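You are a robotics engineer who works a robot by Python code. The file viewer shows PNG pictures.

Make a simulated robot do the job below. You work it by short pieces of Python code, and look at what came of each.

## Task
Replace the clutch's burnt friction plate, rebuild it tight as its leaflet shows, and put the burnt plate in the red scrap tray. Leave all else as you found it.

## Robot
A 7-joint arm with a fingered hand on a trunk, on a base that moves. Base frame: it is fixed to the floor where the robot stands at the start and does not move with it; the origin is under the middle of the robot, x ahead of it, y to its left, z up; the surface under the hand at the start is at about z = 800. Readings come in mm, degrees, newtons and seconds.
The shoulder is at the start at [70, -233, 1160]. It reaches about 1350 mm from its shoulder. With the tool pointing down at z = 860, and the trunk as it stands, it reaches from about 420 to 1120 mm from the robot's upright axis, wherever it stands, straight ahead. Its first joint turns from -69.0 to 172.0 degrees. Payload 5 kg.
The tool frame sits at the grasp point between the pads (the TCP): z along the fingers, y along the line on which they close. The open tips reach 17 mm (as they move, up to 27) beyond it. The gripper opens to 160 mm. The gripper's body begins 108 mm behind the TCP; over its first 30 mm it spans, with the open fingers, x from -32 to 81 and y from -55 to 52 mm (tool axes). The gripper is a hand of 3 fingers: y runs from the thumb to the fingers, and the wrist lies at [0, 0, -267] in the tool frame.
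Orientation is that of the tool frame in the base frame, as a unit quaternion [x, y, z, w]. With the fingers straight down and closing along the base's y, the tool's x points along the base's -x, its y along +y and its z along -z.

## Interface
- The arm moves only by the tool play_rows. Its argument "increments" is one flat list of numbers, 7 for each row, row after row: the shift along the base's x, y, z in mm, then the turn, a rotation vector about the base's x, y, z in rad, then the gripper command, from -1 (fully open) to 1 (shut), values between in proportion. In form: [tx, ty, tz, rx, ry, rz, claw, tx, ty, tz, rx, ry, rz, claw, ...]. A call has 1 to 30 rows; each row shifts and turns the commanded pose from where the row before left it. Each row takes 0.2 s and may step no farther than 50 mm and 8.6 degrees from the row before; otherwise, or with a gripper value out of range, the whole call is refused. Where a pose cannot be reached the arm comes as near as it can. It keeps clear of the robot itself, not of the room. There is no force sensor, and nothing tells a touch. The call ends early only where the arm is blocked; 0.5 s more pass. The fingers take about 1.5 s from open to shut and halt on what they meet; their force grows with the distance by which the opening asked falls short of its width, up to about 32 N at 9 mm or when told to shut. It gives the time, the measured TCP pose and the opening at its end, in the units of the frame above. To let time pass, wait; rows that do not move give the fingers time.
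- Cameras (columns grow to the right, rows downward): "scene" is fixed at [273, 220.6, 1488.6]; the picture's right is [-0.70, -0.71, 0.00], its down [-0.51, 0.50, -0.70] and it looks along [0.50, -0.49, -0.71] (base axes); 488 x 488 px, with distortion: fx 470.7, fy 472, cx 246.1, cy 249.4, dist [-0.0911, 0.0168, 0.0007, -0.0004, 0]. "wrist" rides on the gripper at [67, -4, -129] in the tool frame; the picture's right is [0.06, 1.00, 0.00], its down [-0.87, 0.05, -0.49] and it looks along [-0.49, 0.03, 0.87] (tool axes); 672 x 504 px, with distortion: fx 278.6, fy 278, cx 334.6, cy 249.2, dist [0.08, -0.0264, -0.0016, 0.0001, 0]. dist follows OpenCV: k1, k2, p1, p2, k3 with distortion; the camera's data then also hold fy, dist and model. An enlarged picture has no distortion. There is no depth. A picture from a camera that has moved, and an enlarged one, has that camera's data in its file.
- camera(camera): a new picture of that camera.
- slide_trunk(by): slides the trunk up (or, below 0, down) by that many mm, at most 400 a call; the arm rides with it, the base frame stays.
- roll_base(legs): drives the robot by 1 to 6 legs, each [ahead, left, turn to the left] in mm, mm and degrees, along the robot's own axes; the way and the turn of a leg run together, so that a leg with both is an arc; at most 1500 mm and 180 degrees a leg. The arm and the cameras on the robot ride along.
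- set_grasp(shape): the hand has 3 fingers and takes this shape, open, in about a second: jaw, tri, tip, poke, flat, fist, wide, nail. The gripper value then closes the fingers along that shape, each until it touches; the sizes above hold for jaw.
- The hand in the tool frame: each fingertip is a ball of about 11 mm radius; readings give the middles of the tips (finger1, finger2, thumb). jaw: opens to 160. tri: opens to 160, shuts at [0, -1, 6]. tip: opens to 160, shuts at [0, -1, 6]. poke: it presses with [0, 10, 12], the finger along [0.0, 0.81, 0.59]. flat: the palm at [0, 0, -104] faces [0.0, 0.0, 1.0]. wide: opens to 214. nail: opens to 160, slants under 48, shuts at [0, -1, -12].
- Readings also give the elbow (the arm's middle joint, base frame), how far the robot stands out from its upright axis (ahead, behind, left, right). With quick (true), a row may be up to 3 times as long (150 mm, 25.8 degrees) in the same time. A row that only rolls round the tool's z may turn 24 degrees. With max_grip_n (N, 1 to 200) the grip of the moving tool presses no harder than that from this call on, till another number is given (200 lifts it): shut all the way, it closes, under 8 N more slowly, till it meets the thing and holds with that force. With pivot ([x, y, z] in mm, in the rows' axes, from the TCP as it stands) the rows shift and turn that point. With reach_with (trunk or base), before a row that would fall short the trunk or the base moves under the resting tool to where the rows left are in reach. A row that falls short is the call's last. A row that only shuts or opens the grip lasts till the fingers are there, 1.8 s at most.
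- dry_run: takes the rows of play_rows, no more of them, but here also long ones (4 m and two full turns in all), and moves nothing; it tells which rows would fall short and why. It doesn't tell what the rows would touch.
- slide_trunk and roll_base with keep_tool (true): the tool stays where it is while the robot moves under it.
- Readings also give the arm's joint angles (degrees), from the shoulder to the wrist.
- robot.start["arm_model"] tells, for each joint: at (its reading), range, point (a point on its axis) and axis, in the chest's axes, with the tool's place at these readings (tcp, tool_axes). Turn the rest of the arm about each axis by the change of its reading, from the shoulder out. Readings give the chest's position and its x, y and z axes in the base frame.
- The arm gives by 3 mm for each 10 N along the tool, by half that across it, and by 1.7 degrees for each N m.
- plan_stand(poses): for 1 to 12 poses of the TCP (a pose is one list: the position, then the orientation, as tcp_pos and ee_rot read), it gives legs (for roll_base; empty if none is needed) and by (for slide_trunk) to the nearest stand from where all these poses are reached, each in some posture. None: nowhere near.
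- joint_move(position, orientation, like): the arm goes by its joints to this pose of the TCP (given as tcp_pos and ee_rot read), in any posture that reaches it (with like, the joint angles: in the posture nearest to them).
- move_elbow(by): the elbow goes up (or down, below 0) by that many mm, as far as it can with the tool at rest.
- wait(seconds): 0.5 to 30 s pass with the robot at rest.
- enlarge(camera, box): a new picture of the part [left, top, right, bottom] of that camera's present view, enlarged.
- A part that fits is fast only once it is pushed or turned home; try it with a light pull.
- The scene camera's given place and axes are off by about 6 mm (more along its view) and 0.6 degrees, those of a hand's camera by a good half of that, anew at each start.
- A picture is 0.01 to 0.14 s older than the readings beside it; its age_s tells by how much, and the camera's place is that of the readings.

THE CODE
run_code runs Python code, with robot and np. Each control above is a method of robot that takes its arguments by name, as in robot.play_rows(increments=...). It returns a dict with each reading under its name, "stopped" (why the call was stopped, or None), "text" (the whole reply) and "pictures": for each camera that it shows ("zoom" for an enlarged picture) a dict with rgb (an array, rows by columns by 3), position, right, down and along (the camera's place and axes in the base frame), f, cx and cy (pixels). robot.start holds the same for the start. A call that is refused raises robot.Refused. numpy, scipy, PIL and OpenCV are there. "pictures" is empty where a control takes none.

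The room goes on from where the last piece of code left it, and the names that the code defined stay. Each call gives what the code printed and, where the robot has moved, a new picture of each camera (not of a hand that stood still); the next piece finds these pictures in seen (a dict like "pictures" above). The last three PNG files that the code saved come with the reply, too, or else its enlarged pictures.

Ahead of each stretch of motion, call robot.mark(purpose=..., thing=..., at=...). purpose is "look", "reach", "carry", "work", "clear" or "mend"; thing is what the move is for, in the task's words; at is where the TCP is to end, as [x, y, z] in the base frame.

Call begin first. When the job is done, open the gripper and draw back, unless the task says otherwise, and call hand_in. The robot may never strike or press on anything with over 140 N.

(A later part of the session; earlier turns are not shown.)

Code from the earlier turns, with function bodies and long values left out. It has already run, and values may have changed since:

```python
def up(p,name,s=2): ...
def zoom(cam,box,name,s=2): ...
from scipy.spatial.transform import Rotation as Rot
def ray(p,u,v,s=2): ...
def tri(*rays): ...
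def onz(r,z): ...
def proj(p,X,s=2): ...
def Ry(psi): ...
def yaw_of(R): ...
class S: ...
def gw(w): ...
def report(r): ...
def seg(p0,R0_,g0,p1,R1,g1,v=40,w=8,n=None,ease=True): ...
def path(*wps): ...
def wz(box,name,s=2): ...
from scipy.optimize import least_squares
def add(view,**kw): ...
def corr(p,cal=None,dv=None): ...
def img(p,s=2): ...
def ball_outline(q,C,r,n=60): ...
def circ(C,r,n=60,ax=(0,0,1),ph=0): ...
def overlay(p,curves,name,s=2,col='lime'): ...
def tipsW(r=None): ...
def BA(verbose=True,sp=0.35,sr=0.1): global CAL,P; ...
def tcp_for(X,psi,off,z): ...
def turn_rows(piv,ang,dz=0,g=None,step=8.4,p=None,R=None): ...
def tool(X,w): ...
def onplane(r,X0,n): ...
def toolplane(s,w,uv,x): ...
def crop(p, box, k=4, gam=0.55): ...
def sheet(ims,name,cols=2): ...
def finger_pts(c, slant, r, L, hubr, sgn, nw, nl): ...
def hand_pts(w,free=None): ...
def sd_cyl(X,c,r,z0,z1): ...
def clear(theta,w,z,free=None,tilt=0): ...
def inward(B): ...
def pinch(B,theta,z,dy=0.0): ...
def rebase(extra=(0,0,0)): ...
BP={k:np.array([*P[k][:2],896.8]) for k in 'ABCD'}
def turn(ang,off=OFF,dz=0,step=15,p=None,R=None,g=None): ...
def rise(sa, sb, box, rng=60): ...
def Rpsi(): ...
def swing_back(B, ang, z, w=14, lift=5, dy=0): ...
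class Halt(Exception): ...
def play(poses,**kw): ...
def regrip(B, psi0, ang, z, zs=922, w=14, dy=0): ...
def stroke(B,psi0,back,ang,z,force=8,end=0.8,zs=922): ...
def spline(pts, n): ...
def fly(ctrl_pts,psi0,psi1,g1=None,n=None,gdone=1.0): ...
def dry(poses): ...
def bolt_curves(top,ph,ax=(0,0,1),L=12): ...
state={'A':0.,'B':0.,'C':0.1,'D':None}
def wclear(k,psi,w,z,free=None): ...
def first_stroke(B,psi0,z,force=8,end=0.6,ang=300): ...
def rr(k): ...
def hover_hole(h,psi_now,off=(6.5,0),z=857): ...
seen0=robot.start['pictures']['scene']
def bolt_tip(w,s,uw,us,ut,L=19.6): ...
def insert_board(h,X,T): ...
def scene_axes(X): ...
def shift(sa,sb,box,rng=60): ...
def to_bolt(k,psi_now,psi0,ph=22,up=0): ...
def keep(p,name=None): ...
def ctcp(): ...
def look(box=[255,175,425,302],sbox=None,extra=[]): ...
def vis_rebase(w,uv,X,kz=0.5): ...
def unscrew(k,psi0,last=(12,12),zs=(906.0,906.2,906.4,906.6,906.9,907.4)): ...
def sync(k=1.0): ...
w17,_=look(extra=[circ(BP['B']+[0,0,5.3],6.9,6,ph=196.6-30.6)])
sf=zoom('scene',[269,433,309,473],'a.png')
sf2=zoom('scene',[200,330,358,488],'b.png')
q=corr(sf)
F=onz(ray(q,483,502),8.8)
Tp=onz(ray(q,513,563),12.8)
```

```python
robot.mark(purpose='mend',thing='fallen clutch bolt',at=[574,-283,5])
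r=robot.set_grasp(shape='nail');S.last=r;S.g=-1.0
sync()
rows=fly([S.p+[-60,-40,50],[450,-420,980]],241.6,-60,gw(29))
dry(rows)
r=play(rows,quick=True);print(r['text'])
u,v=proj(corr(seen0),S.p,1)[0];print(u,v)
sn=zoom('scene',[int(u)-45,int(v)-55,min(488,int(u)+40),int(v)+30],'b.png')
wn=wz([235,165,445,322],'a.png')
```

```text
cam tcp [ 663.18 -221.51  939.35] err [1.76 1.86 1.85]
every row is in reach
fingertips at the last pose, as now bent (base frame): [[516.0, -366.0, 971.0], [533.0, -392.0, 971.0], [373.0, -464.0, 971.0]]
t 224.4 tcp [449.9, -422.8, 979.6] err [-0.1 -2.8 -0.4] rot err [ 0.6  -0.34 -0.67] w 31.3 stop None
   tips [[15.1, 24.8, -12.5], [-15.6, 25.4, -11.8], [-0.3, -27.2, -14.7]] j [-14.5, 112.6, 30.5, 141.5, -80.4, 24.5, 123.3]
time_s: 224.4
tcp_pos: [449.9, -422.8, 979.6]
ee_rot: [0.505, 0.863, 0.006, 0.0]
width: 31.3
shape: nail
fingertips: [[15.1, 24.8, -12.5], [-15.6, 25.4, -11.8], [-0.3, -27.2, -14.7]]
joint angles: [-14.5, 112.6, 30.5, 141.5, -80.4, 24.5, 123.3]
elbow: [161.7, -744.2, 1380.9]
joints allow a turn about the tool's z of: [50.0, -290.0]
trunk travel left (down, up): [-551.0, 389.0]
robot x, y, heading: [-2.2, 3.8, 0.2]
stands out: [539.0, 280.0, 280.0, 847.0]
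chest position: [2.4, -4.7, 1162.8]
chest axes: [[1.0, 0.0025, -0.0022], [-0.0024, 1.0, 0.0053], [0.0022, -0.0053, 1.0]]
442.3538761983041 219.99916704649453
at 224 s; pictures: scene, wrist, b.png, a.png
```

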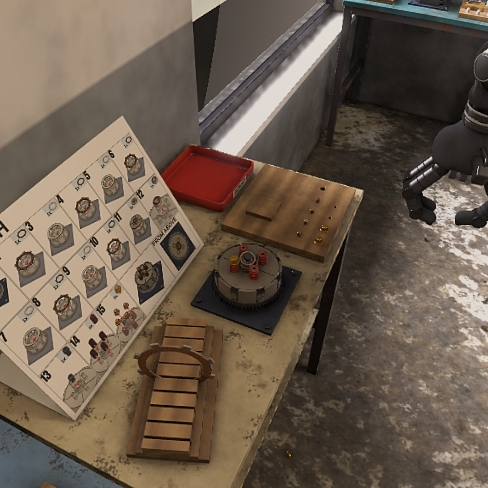

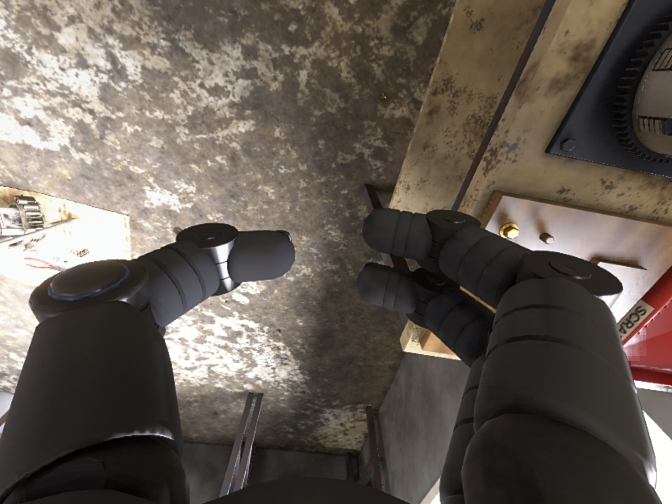

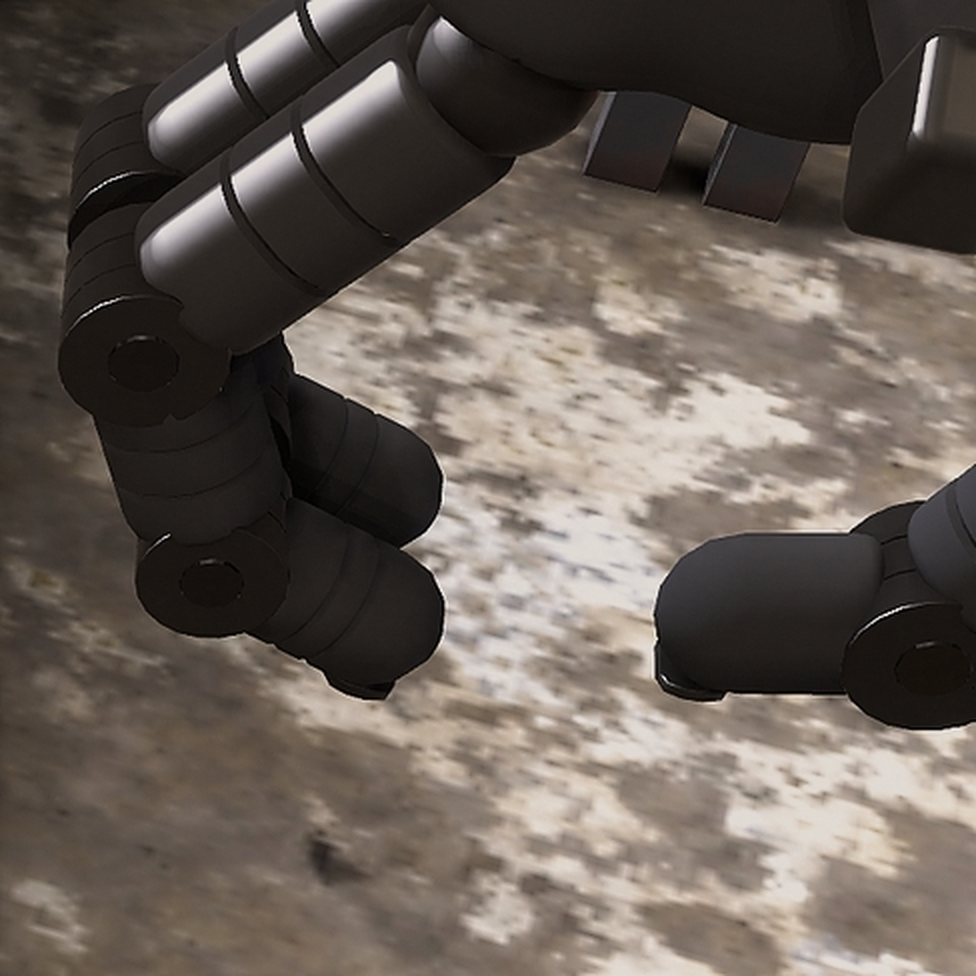

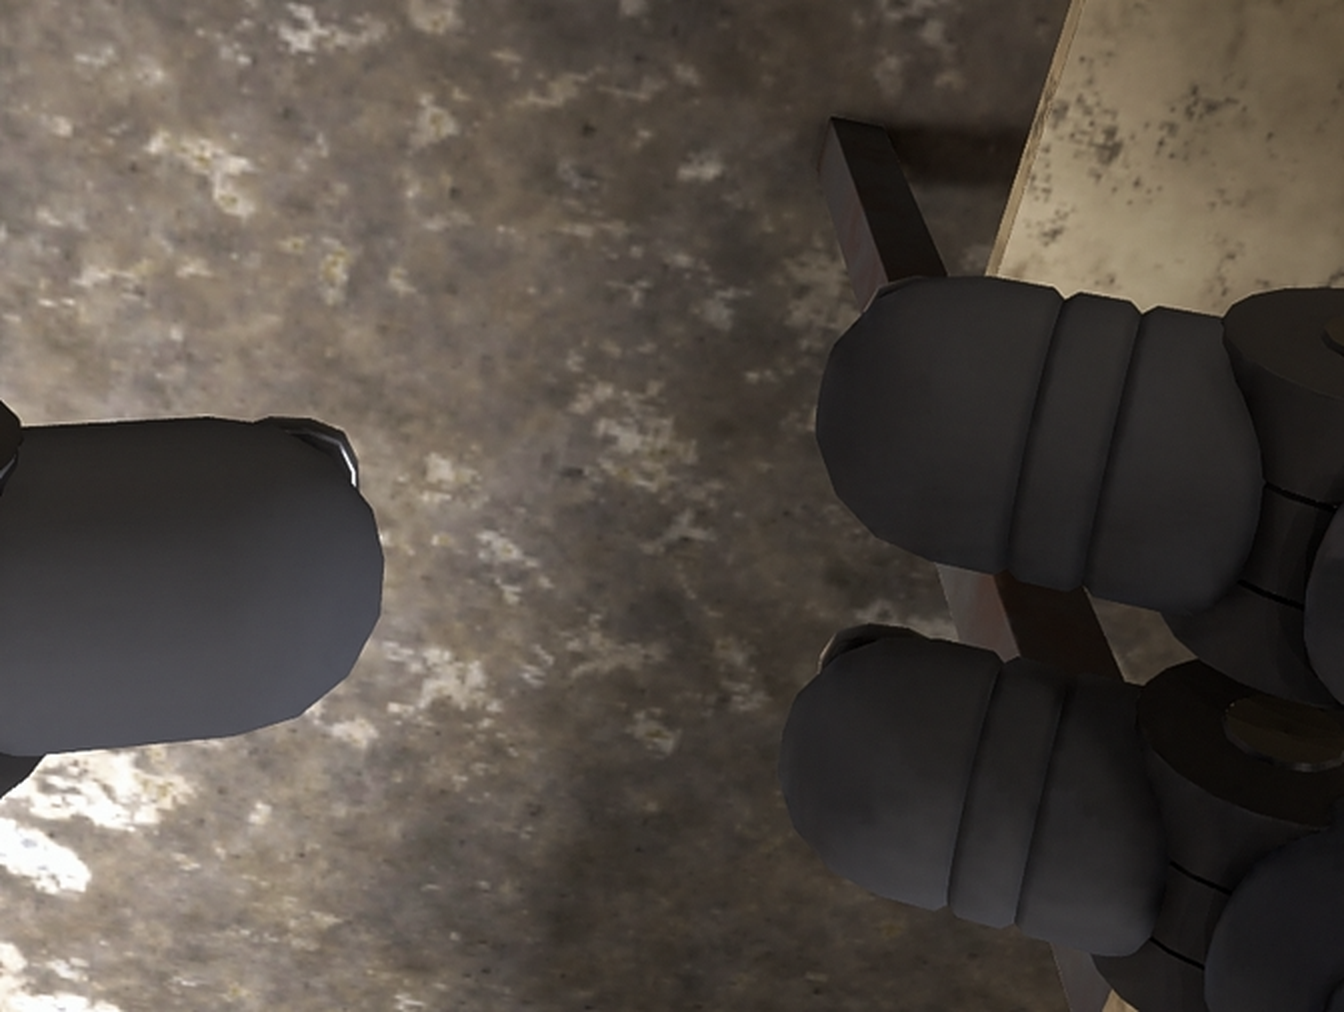

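```python
wf=wz([330,0,560,230],'a.png')
wb2=wz([364,82,404,112],'b.png')
print(wf['tcp'])
def plane2(p,a,b,s=2):
    o,d1=ray(corr(p),*a,s);_,d2=ray(corr(p),*b,s);n=np.cross(d1,d2);return o,n/np.linalg.norm(n)
o,n=plane2(sf2,(668,5),(257,972))
W=keep(seen['wrist'])
for uv in ((455,0),(425,100),(393,205)):
    print('shelf edge',onplane(ray(corr(W),*uv,1),o,n))
print('leg',onz(ray(corr(sf2),703,272),0),onz(ray(corr(sf2),647,250),0))
for nm,a,b in (('thumb dip',(932,668),None),('f1 dip',(211,583),None)): 
    print(nm,toolplane(sn,wn,a,12.3 if 'th' in nm else 26))
print('th nail',[toolplane(sn,wn,(660,680),x) for x in (4,6)],[toolplane(sn,wn,(705,700),x) for x in (6,7.5)])
print('f nail',[toolplane(sn,wn,(388,694),15+x) for x in (3,5)])
X,e=tri(ray(corr(sn),663,684),ray(corr(wn),345,437));print(tool(X,wn),e)
X,e=tri(ray(corr(sn),385,697),ray(corr(wn),880,287));print(tool(X,wn),e)
```

```text
[ 451.14 -422.3   979.32]
shelf edge [557.   -82.52 283.75]
shelf edge [ 621.75 -261.27  318.93]
shelf edge [ 712.09 -506.01  355.11]
leg [ 697.72 -561.88    0.  ] [ 730.37 -549.29    0.  ]
thumb dip [ 12.3  -53.09 -17.76]
f1 dip [ 26.    48.6  -19.17]
th nail [array([  4.  , -21.36,   0.15]), array([  6.  , -20.79,  -1.41])] [array([  6.  , -27.91,   0.69]), array([  7.5 , -27.47,  -0.48])]
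f nail [array([18.  , 17.6 ,  1.33]), array([20.  , 18.05, -0.27])]
[  5.55 -20.36  -0.64] [1.15, 1.15]
[21.09 19.71 -1.31] [1.25, 1.25]
at 224 s; pictures: a.png, b.png
```

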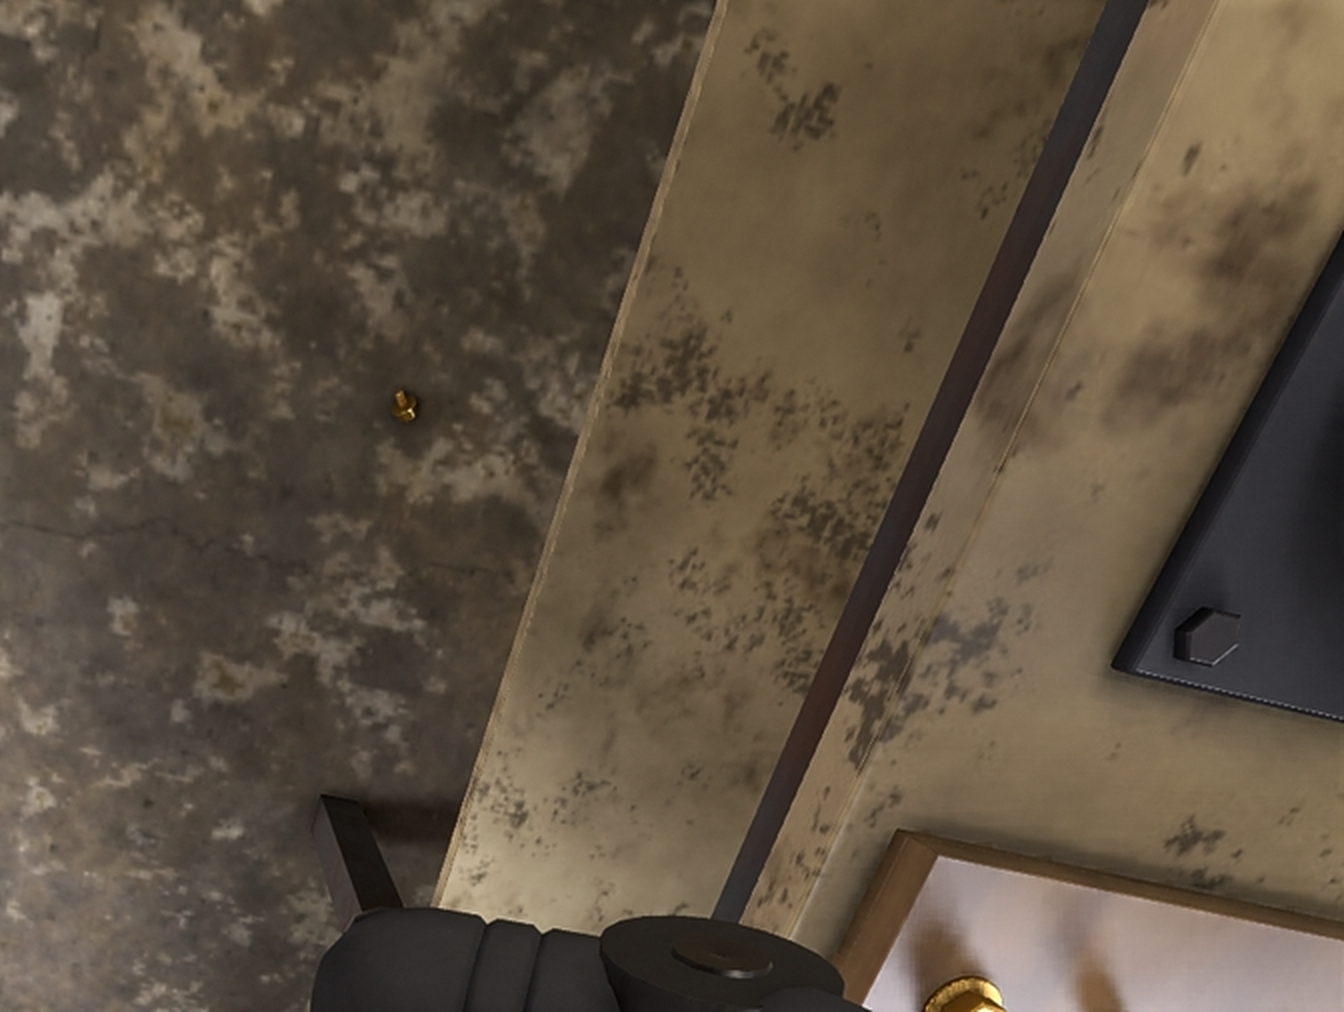

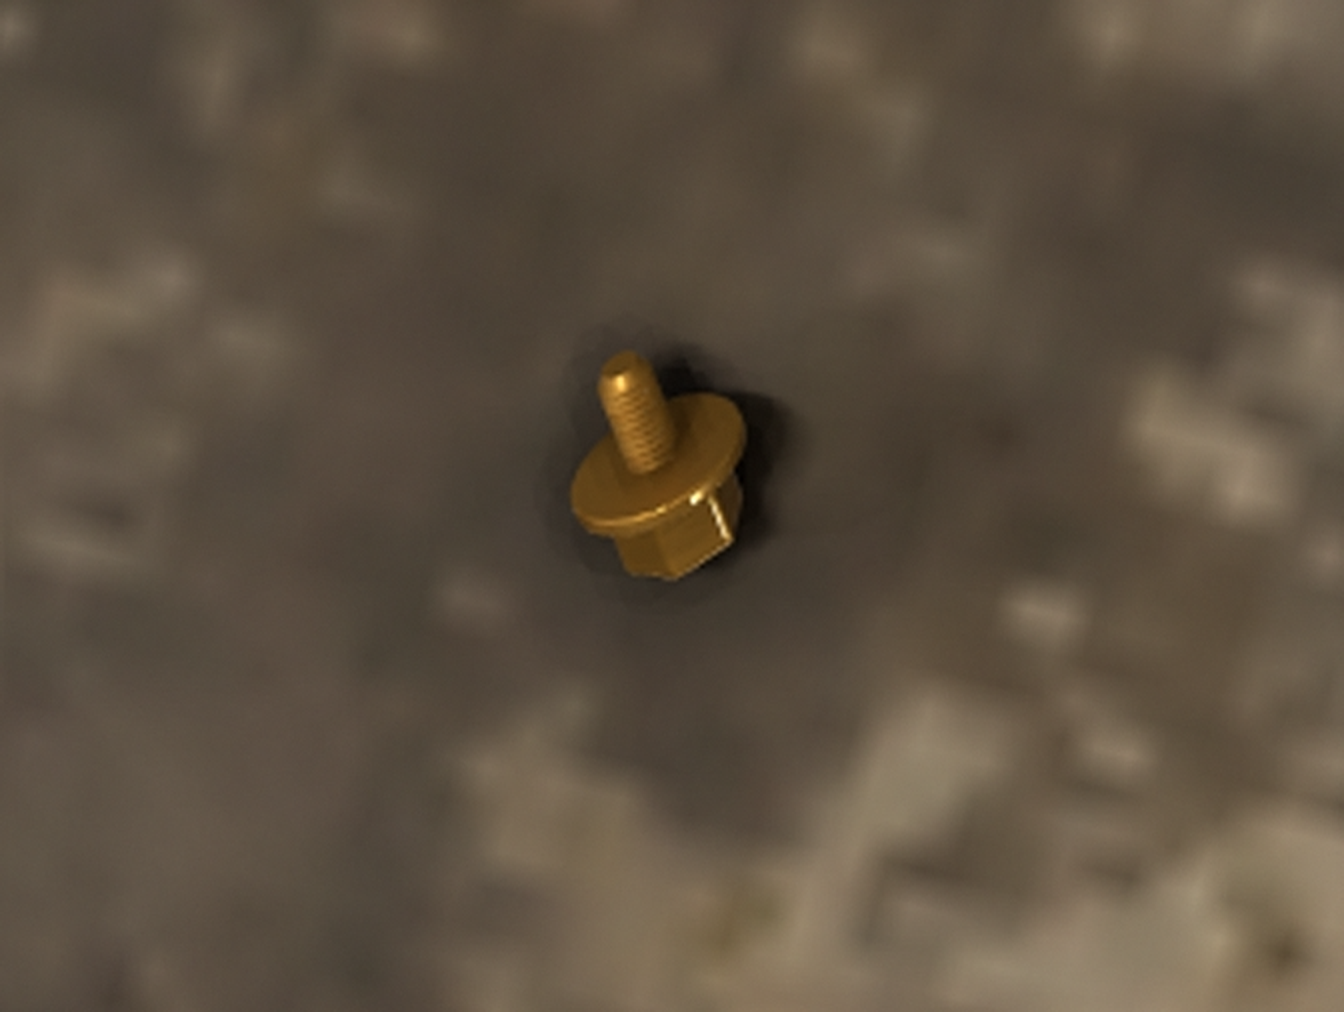

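```python
e_dir=np.array([P['bb2'][0]-P['bb1'][0],P['bb2'][1]-P['bb1'][1],0]);e_dir/=np.linalg.norm(e_dir);e_n=np.array([e_dir[1],-e_dir[0],0]);print(e_dir,e_n)
leg=onz(ray(corr(wf),322,797),0);print('leg',leg,onz(ray(corr(wf),358,799),0))
X,e=tri(ray(corr(wf),322,797),ray(corr(sf2),703,272));print('leg tri',X,e)
X,e=tri(ray(corr(wb2),660,463),ray(corr(sf),483,502));print('bolt',X,e,(X-leg)@e_n)
for off in (-10,0,20,40):
    print(off,[onplane(ray(corr(wf),*uv),leg+off*e_n,e_n) for uv in ((727,0),(444,903))])
print('top edge',(onz(ray(corr(wf),1220,0),800)-leg)@e_n,(onz(ray(corr(wf),812,940),800)-leg)@e_n)
s=zoom('scene',[290,230,370,390],'b.png')
```

```text
[-0.36  0.93  0.  ] [0.93 0.36 0.  ]
leg [ 700.16 -564.63    0.  ] [ 727.87 -549.06    0.  ]
leg tri [ 701.13 -566.14   -8.07] [1.06, 1.06]
bolt [ 576.1  -285.16    1.6 ] [0.23, 0.23] -15.36875619383939
-10 [array([ 527.67, -144.41,  479.78]), array([ 659.41, -486.62,  489.65])]
0 [array([ 533.76, -132.39,  445.35]), array([ 672.74, -493.4 ,  455.76])]
20 [array([ 545.94, -108.36,  376.47]), array([ 699.39, -506.96,  387.97])]
40 [array([558.12, -84.33, 307.6 ]), array([ 726.04, -520.52,  320.18])]
top edge -12.71348042166246 -5.213895586962492
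at 224 s; pictures: b.png
```

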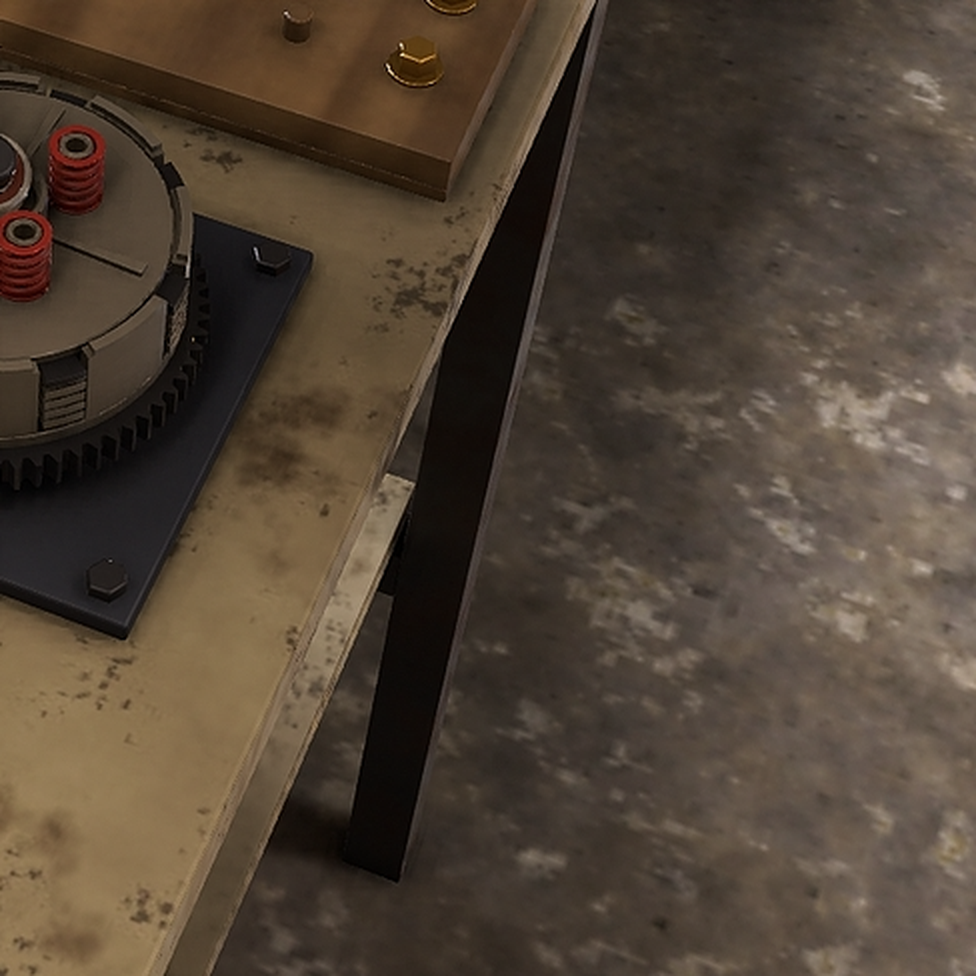

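```python
r=robot.slide_trunk(by=-400);S.last=r;print(r['text']);sync()
ws1=wz([0,0,672,504],'a.png')
```

```text
time_s: 230.7
tcp_pos: [449.7, -421.0, 580.1]
ee_rot: [0.505, 0.863, 0.006, -0.001]
width: 29.3
shape: nail
fingertips: [[15.1, 24.8, -12.5], [-14.8, 25.5, -12.4], [0.2, -27.2, -13.9]]
joint angles: [-14.4, 112.5, 30.6, 141.3, -80.8, 24.6, 123.0]
elbow: [161.0, -741.7, 977.4]
trunk travel left (down, up): [-151.0, 789.0]
robot x, y, heading: [-2.2, 3.7, 0.2]
stands out: [538.0, 280.0, 280.0, 845.0]
chest position: [1.2, -2.6, 759.9]
chest axes: [[1.0, 0.0025, -0.0021], [-0.0025, 1.0, 0.0054], [0.0021, -0.0054, 1.0]]
cam tcp [ 449.75 -422.34  580.97] err [  -0.25   -2.34 -399.03]
at 231 s; pictures: scene, wrist, a.png
```

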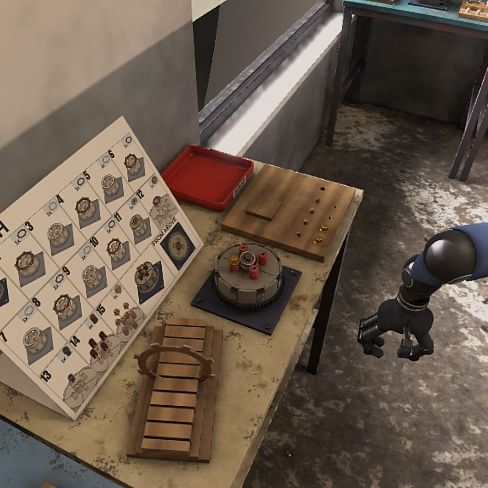

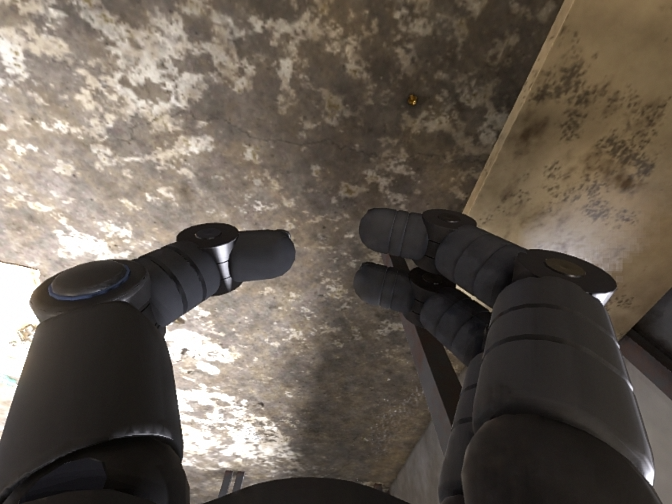

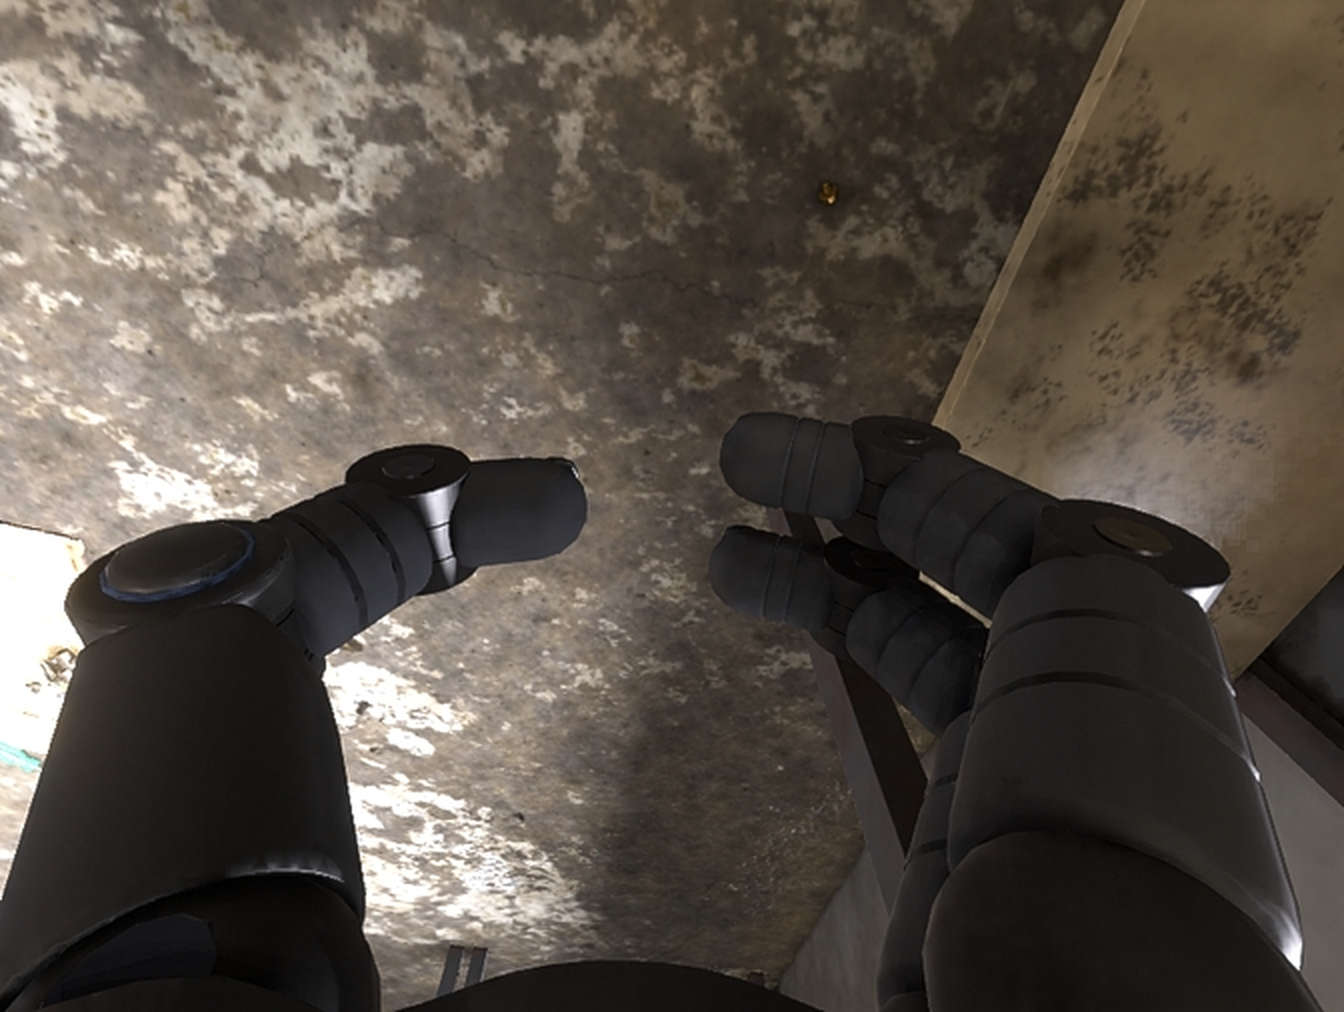

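```python
o,n=plane2(wf,(727,0),(444,903))
for uv in ((1143,0),(942,425)):
    X=onplane(ray(corr(ws1),*uv),o,n);print('shelf top edge',X,(X-F)@e_n)
s=zoom('scene',[350,215,488,370],'b.png')
T=ws1['tcp']
overlay(s,[circ(T+[0,0,h],r) for h,r in ((200,33),(267,45),(330,45))]+[np.array([T,T+[0,0,350]])],'b.png')
dry([(np.array([490,-340,300.]),Ry(-58),S.g),(np.array([545,-295,120.]),Ry(-56),S.g),(np.array([575,-283,5.]),Ry(-56),S.g)])
```

```text
shelf top edge [ 586.27 -160.08  313.03] 55.14440778199178
shelf top edge [ 681.77 -391.11  298.8 ] 61.27213932472942
would fall short: row 2, 3 (row 2: joint 1, 2 at its end (1 is at the shoulder); short by 75.0 mm and 0.0 degrees; another posture of the arm reaches the last pose; with reach_with the robot looks for a place from which the rows are in reach)
fingertips at the last pose, as now bent (base frame): [[588.0, -256.0, 16.0], [604.0, -281.0, 15.0], [553.0, -297.0, 16.0]]
at 231 s; pictures: scene, wrist, b.png
```

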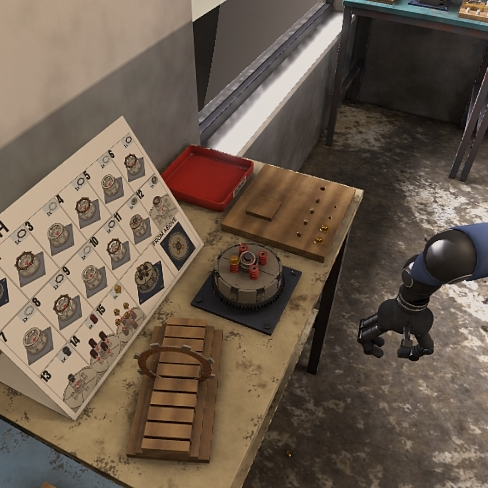

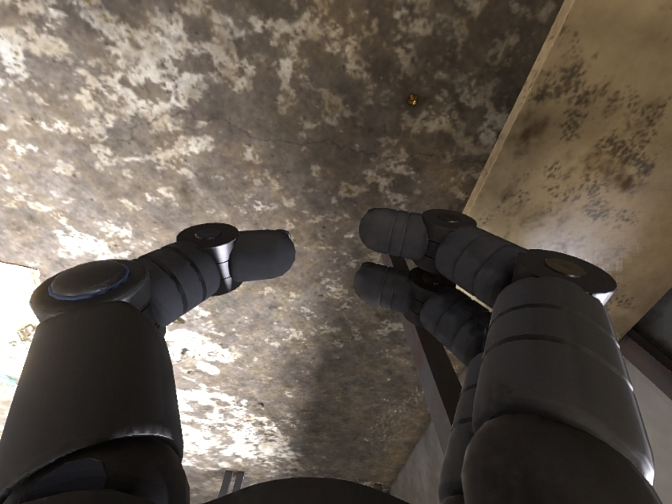

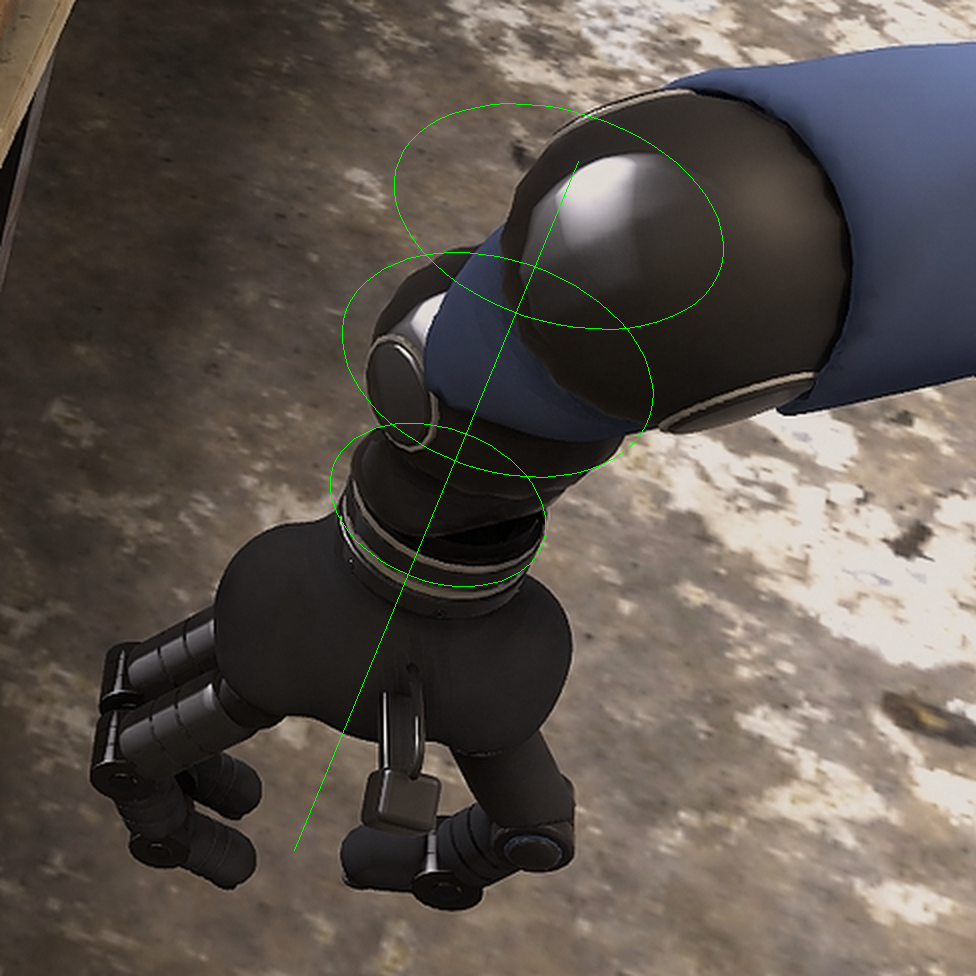

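```python
AM=robot.start['arm_model'];q0=np.array(AM['at']);RG=np.array(AM['range']);PT=np.array(AM['point']);AX=np.array(AM['axis'])
def fk(q):
    R=np.eye(3);t=np.zeros(3);pts=[]
    for i in range(7):
        pts.append(R@PT[i]+t)
        Ri=Rot.from_rotvec(AX[i]/np.linalg.norm(AX[i])*np.radians(q[i]-q0[i])).as_matrix()
        t=R@(PT[i]-Ri@PT[i])+t;R=R@Ri
    return R@np.array(AM['tcp'])+t,R@np.array(AM['tool_axes']).T,np.array(pts)
def ik(p,R,qi,chest,w=0.02):
    def res(q):
        t,M,_=fk(q);return np.r_[t+chest-p,300*(Rot.from_matrix(M)*R.inv()).as_rotvec(),w*(q-qi)]
    s=least_squares(res,np.clip(qi,RG[:,0]+3.1,RG[:,1]-3.1),bounds=(RG[:,0]+3,RG[:,1]-3))
    return s.x,np.linalg.norm(s.fun[:6])
qn=np.array(S.last['joint angles']);print(fk(qn)[0]+S.last['chest position'])
for cz in (760,700,612):
    q=qn.copy()
    for p in ([450,-420,580+cz-760],[490,-340,300],[545,-295,120],[575,-283,0]):
        ch=np.array([2,-3,cz]);q,e=ik(np.array(p,float),Ry(-56),q,ch);print(cz,p,q.round(),round(e,1),'elbow',fk(q)[2][3]+ch)
```

```text
[ 444.97 -418.85  585.88]
760 [450, -420, 580] [-16. 113.  30. 141. -80.  24. 118.] 0.0 elbow [ 162.38 -740.11  983.43]
760 [490, -340, 300] [-60. 127.  32. 135. -54.  -9. 126.] 0.0 elbow [ 389.66 -667.88  912.8 ]
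760 [545, -295, 120] [-63. 144.  10. 125. -19.  -9. 121.] 93.5 elbow [ 492.41 -555.43  939.6 ]
760 [575, -283, 0] [-63. 144.   6. 122. -12.  -7. 118.] 205.9 elbow [ 491.09 -557.78  938.47]
700 [450, -420, 520] [-16. 113.  30. 141. -80.  24. 118.] 0.0 elbow [ 162.38 -740.11  923.43]
700 [490, -340, 300] [-52. 126.  33. 138. -58.  -3. 128.] 0.0 elbow [ 359.95 -674.47  889.5 ]
700 [545, -295, 120] [-63. 144.  16. 126. -26.  -9. 125.] 45.5 elbow [ 493.84 -552.67  881.21]
700 [575, -283, 0] [-63. 144.   9. 123. -15.  -7. 119.] 152.5 elbow [ 491.92 -556.33  879.15]
612 [450, -420, 432] [-16. 113.  30. 141. -80.  24. 118.] 0.0 elbow [ 162.38 -740.11  835.43]
612 [490, -340, 300] [-41. 125.  34. 140. -63.   7. 130.] 0.0 elbow [ 312.69 -680.23  849.27]
612 [545, -295, 120] [-63. 139.  29. 129. -44.  -7. 130.] 0.0 elbow [ 472.82 -582.23  786.38]
612 [575, -283, 0] [-63. 144.  15. 124. -23.  -7. 123.] 78.9 elbow [ 493.58 -553.2   792.88]
at 231 s; pictures: none, as the robot has not moved
```

```python
rng=np.random.default_rng(0)
def family(p,R,cz,N=60):
    ch=np.array([2,-3,cz]);out=[]
    for i in range(N):
        qi=RG[:,0]+(RG[:,1]-RG[:,0])*rng.random(7);q,e=ik(np.array(p,float),R,qi,ch,w=0.005)
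        if e<1: out.append(np.r_[q,fk(q)[2][3]+ch])
    out=np.array(out)
    return out[np.argsort(out[:,0])] if len(out) else out
for cz in (760,612):
    print(cz);print(family([575,-283,0],Ry(-56),cz).round()[::2])
print('mid');print(family([480,-380,250],Ry(-56),760).round()[::2])
```

```text
760
[[  -5.    0.    4.  106.    4. -102.  -42.   62. -238.  199.]
 [  -4.    6.   -4.  105.   28. -103.  -56.   68. -288.  202.]
 [  -3.    8.   -7.  105.   35. -103.  -60.   74. -304.  204.]
 [  31.   45.  -57.  100.  -81.  -39.   96.  301. -608.  415.]
 [  40.   48.  -71.  101.  -74.  -35.   99.  336. -625.  461.]
 [  48.   49.  -84.  102.  -68.  -31.  101.  367. -631.  502.]
 [  49.   49.  -85.  102.  -67.  -30.  102.  371. -631.  507.]
 [  65.   47. -109.  103.  -57.  -24.  107.  432. -621.  582.]
 [  70.   46. -117.  104.  -52.  -22.  110.  454. -611.  609.]
 [  86.   36. -143.  105.  -36.  -16.  119.  533. -542.  698.]
 [  86.   35. -144.  105.  -35.  -15.  119.  537. -537.  702.]]
612
[[  59.   53.  -83.  115.  -81.  -24.  115.  385. -658.  429.]
 [  59.   53.  -83.  115.  -81.  -24.  115.  385. -658.  429.]
 [  59.   53.  -83.  115.  -81.  -24.  115.  385. -658.  429.]
 [  63.   53.  -88.  115.  -78.  -23.  115.  396. -659.  450.]
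 [  85.   49. -120.  117.  -61.  -17.  120.  455. -637.  566.]
 [  94.   45. -133.  117.  -52.  -14.  122.  486. -608.  622.]]
mid
[[ -59.  129.   20.  132.  -43.  -12.  120.  395. -662.  919.]
 [ -57.  134.   13.  133.  -36.  -12.  121.  420. -626.  954.]
 [ -55.  144.    4.  133.  -24.  -11.  122.  461. -558.  997.]
 [  68.   70.  -87.  131.  -81.  -17.  116.  278. -747.  681.]
 [  68.   70.  -87.  131.  -81.  -17.  116.  278. -747.  681.]
 [  68.   70.  -87.  131.  -81.  -17.  116.  278. -747.  681.]
 [  74.   70.  -94.  132.  -78.  -17.  116.  285. -747.  699.]
 [  82.   70. -104.  132.  -75.  -16.  116.  294. -746.  723.]
 [ 105.  -20.  134.  132.   52.  -13.  134.  594.  -65.  874.]
 [ 112.  -12.  144.  133.   39.  -12.  132.  593. -135.  941.]
 [ 112.  -12.  144.  133.   39.  -12.  132.  593. -135.  941.]
 [ 112.   61. -144.  132.  -56.  -14.  118.  350. -711.  846.]
 [ 112.   61. -144.  132.  -56.  -14.  118.  350. -711.  846.]]
at 231 s; pictures: none, as the robot has not moved
```

```python
ch=np.array([2,-3,760.])
goal=np.array([470,-370,230.])
qg,e=ik(goal,Ry(-56),np.array([76,68,-97,131,-76,-17,116.]),ch);print(qg,e)
def bench_gap(X): return -((X-np.array([*F[:2],0]))@e_n)+3   # mm in front of the bench top's edge
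for t in np.linspace(0,1,11):
    q=qn+(qg-qn)*t;T,M,pts=fk(q);print(round(t,1),'tcp',(T+ch).round(),round(bench_gap(T+ch)),'z axis',M[:,2].round(2),'wrist',(pts[5]+ch).round(),round(bench_gap(pts[5]+ch)),'elbow',(pts[3]+ch).round(),round(bench_gap(pts[3]+ch)))
q=qg
for p in ([520,-320,150],[560,-290,80],[575,-283,0]):
    q,e=ik(np.array(p,float),Ry(-56),q,ch);pts=fk(q)[2]+ch;print(p,q.round(),round(e,1),'elbow',pts[3].round(),round(bench_gap(pts[3])),'j5',pts[4].round(),round(bench_gap(pts[4])))
```

```text
[ 74.35  69.03 -98.45 131.71 -75.93 -19.09 116.67] 0.00033962129907157
0.0 tcp [ 446. -419.  586.] 172 z axis [ 0.01 -0.   -1.  ] wrist [ 443. -419.  853.] 175 elbow [ 156. -742.  981.] 558
0.1 tcp [ 443. -452.  556.] 187 z axis [ 0.03  0.03 -1.  ] wrist [ 434. -461.  822.] 198 elbow [ 121. -761.  945.] 598
0.2 tcp [ 439. -473.  518.] 198 z axis [ 0.04  0.07 -1.  ] wrist [ 427. -491.  784.] 215 elbow [  97. -776.  903.] 626
0.3 tcp [ 437. -480.  475.] 202 z axis [ 0.05  0.1  -0.99] wrist [ 423. -508.  740.] 225 elbow [  85. -786.  857.] 640
0.4 tcp [ 437. -474.  431.] 200 z axis [ 0.05  0.14 -0.99] wrist [ 424. -511.  695.] 225 elbow [  87. -792.  811.] 641
0.5 tcp [ 440. -458.  387.] 191 z axis [ 0.04  0.16 -0.99] wrist [ 429. -502.  649.] 217 elbow [ 102. -793.  768.] 628
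0.6 tcp [ 445. -435.  345.] 179 z axis [ 0.03  0.18 -0.98] wrist [ 438. -482.  608.] 202 elbow [ 127. -790.  732.] 603
0.7 tcp [ 451. -409.  308.] 164 z axis [ 0.01  0.17 -0.99] wrist [ 447. -454.  571.] 183 elbow [ 162. -783.  704.] 568
0.8 tcp [ 456. -387.  277.] 151 z axis [-0.    0.14 -0.99] wrist [ 457. -423.  541.] 163 elbow [ 203. -773.  689.] 525
0.9 tcp [ 462. -372.  250.] 140 z axis [-0.01  0.08 -1.  ] wrist [ 464. -394.  516.] 145 elbow [ 248. -759.  685.] 479
1.0 tcp [ 470. -370.  230.] 132 z axis [ 0. -0. -1.] wrist [ 470. -370.  497.] 132 elbow [ 294. -743.  696.] 430
[520, -320, 150] [  69.   59. -100.  122.  -71.  -23.  116.] 0.0 elbow [ 366. -695.  645.] 345 j5 [ 552. -339.  503.] 44
[560, -290, 80] [  66.   52. -101.  112.  -66.  -25.  112.] 0.0 elbow [ 405. -654.  604.] 294 j5 [ 592. -312.  432.] -3
[575, -283, 0] [  61.   48. -103.  103.  -59.  -26.  106.] 0.0 elbow [ 416. -626.  563.] 274 j5 [ 606. -309.  352.] -17
at 231 s; pictures: none, as the robot has not moved
```

```python
def tilted(psi,az,deg):
    # wrist leans toward azimuth az by deg
    a=np.radians(az);ax=np.array([-np.sin(a),np.cos(a),0]);return Rot.from_rotvec(ax*np.radians(deg))*Ry(psi)
RF=tilted(-55.5,153.5,7);print(RF.apply([0,0,-1]))
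goal=np.array([480,-360,220.])
qg,e=ik(goal,RF,np.array([70,68,-92,131,-76,-17,116.]),ch);print(qg,e)
r=robot.joint_move(position=list(map(float,goal)),orientation=list(map(float,RF.as_quat())),like=list(map(float,qg)))
S.last=r;S.p=goal.copy();S.R=RF;report(r);print(r['elbow'])
sync()
rows=path(dict(p=[560,-285,70]))
dry(rows)
```

```text
[-0.11  0.05  0.99]
[ 68.67  67.02 -94.27 133.66 -77.9  -29.12 120.07] 0.0019032162802073876
t 238.4 tcp [479.3, -358.3, 220.2] err [-0.7  1.7  0.2] rot err [ 0.19 -0.09 -0.29] w 29.1 stop None
   tips [[15.1, 24.8, -12.5], [-14.8, 25.5, -12.4], [0.2, -27.2, -13.9]] j [66.9, 67.3, -91.3, 134.6, -80.0, -29.2, 121.4]
[301.7, -736.8, 660.1]
cam tcp [ 479.87 -359.88  220.49] err [-0.13  0.12  0.49]
every row is in reach
fingertips at the last pose, as now bent (base frame): [[571.0, -258.0, 81.0], [588.0, -283.0, 85.0], [537.0, -300.0, 81.0]]
at 238 s; pictures: scene, wrist
```

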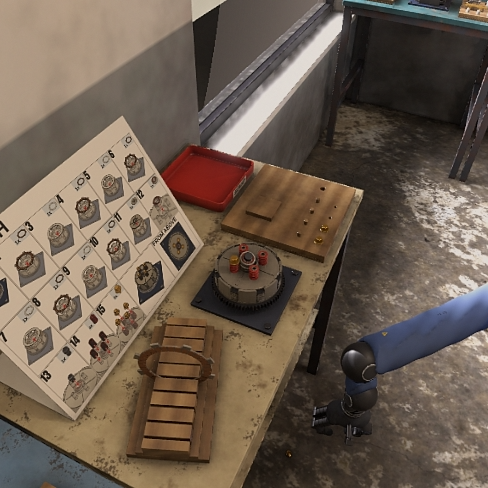

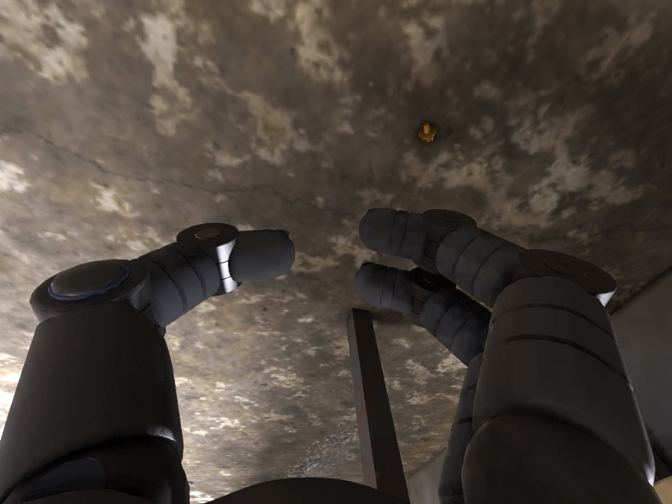

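```python
wq1=wz([400,110,456,152],'b.png')
r=play(path(dict(p=[575,-277,50])));print(r['elbow'])
wq2=wz([290,165,402,249],'a.png');print(wq2['tcp']-S.p)
```

```text
t 240.5 tcp [575.7, -276.9, 48.7] err [ 0.7  0.1 -1.3] rot err [ 0.18  0.17 -0.14] w 29.1 stop None
   tips [[15.1, 24.8, -12.5], [-14.8, 25.5, -12.4], [0.2, -27.2, -13.9]] j [62.4, 50.0, -100.5, 111.5, -64.7, -34.8, 112.6]
[412.8, -640.5, 572.8]
[ 1.53 -0.44 -0.73]
at 241 s; pictures: scene, wrist, b.png, a.png
```

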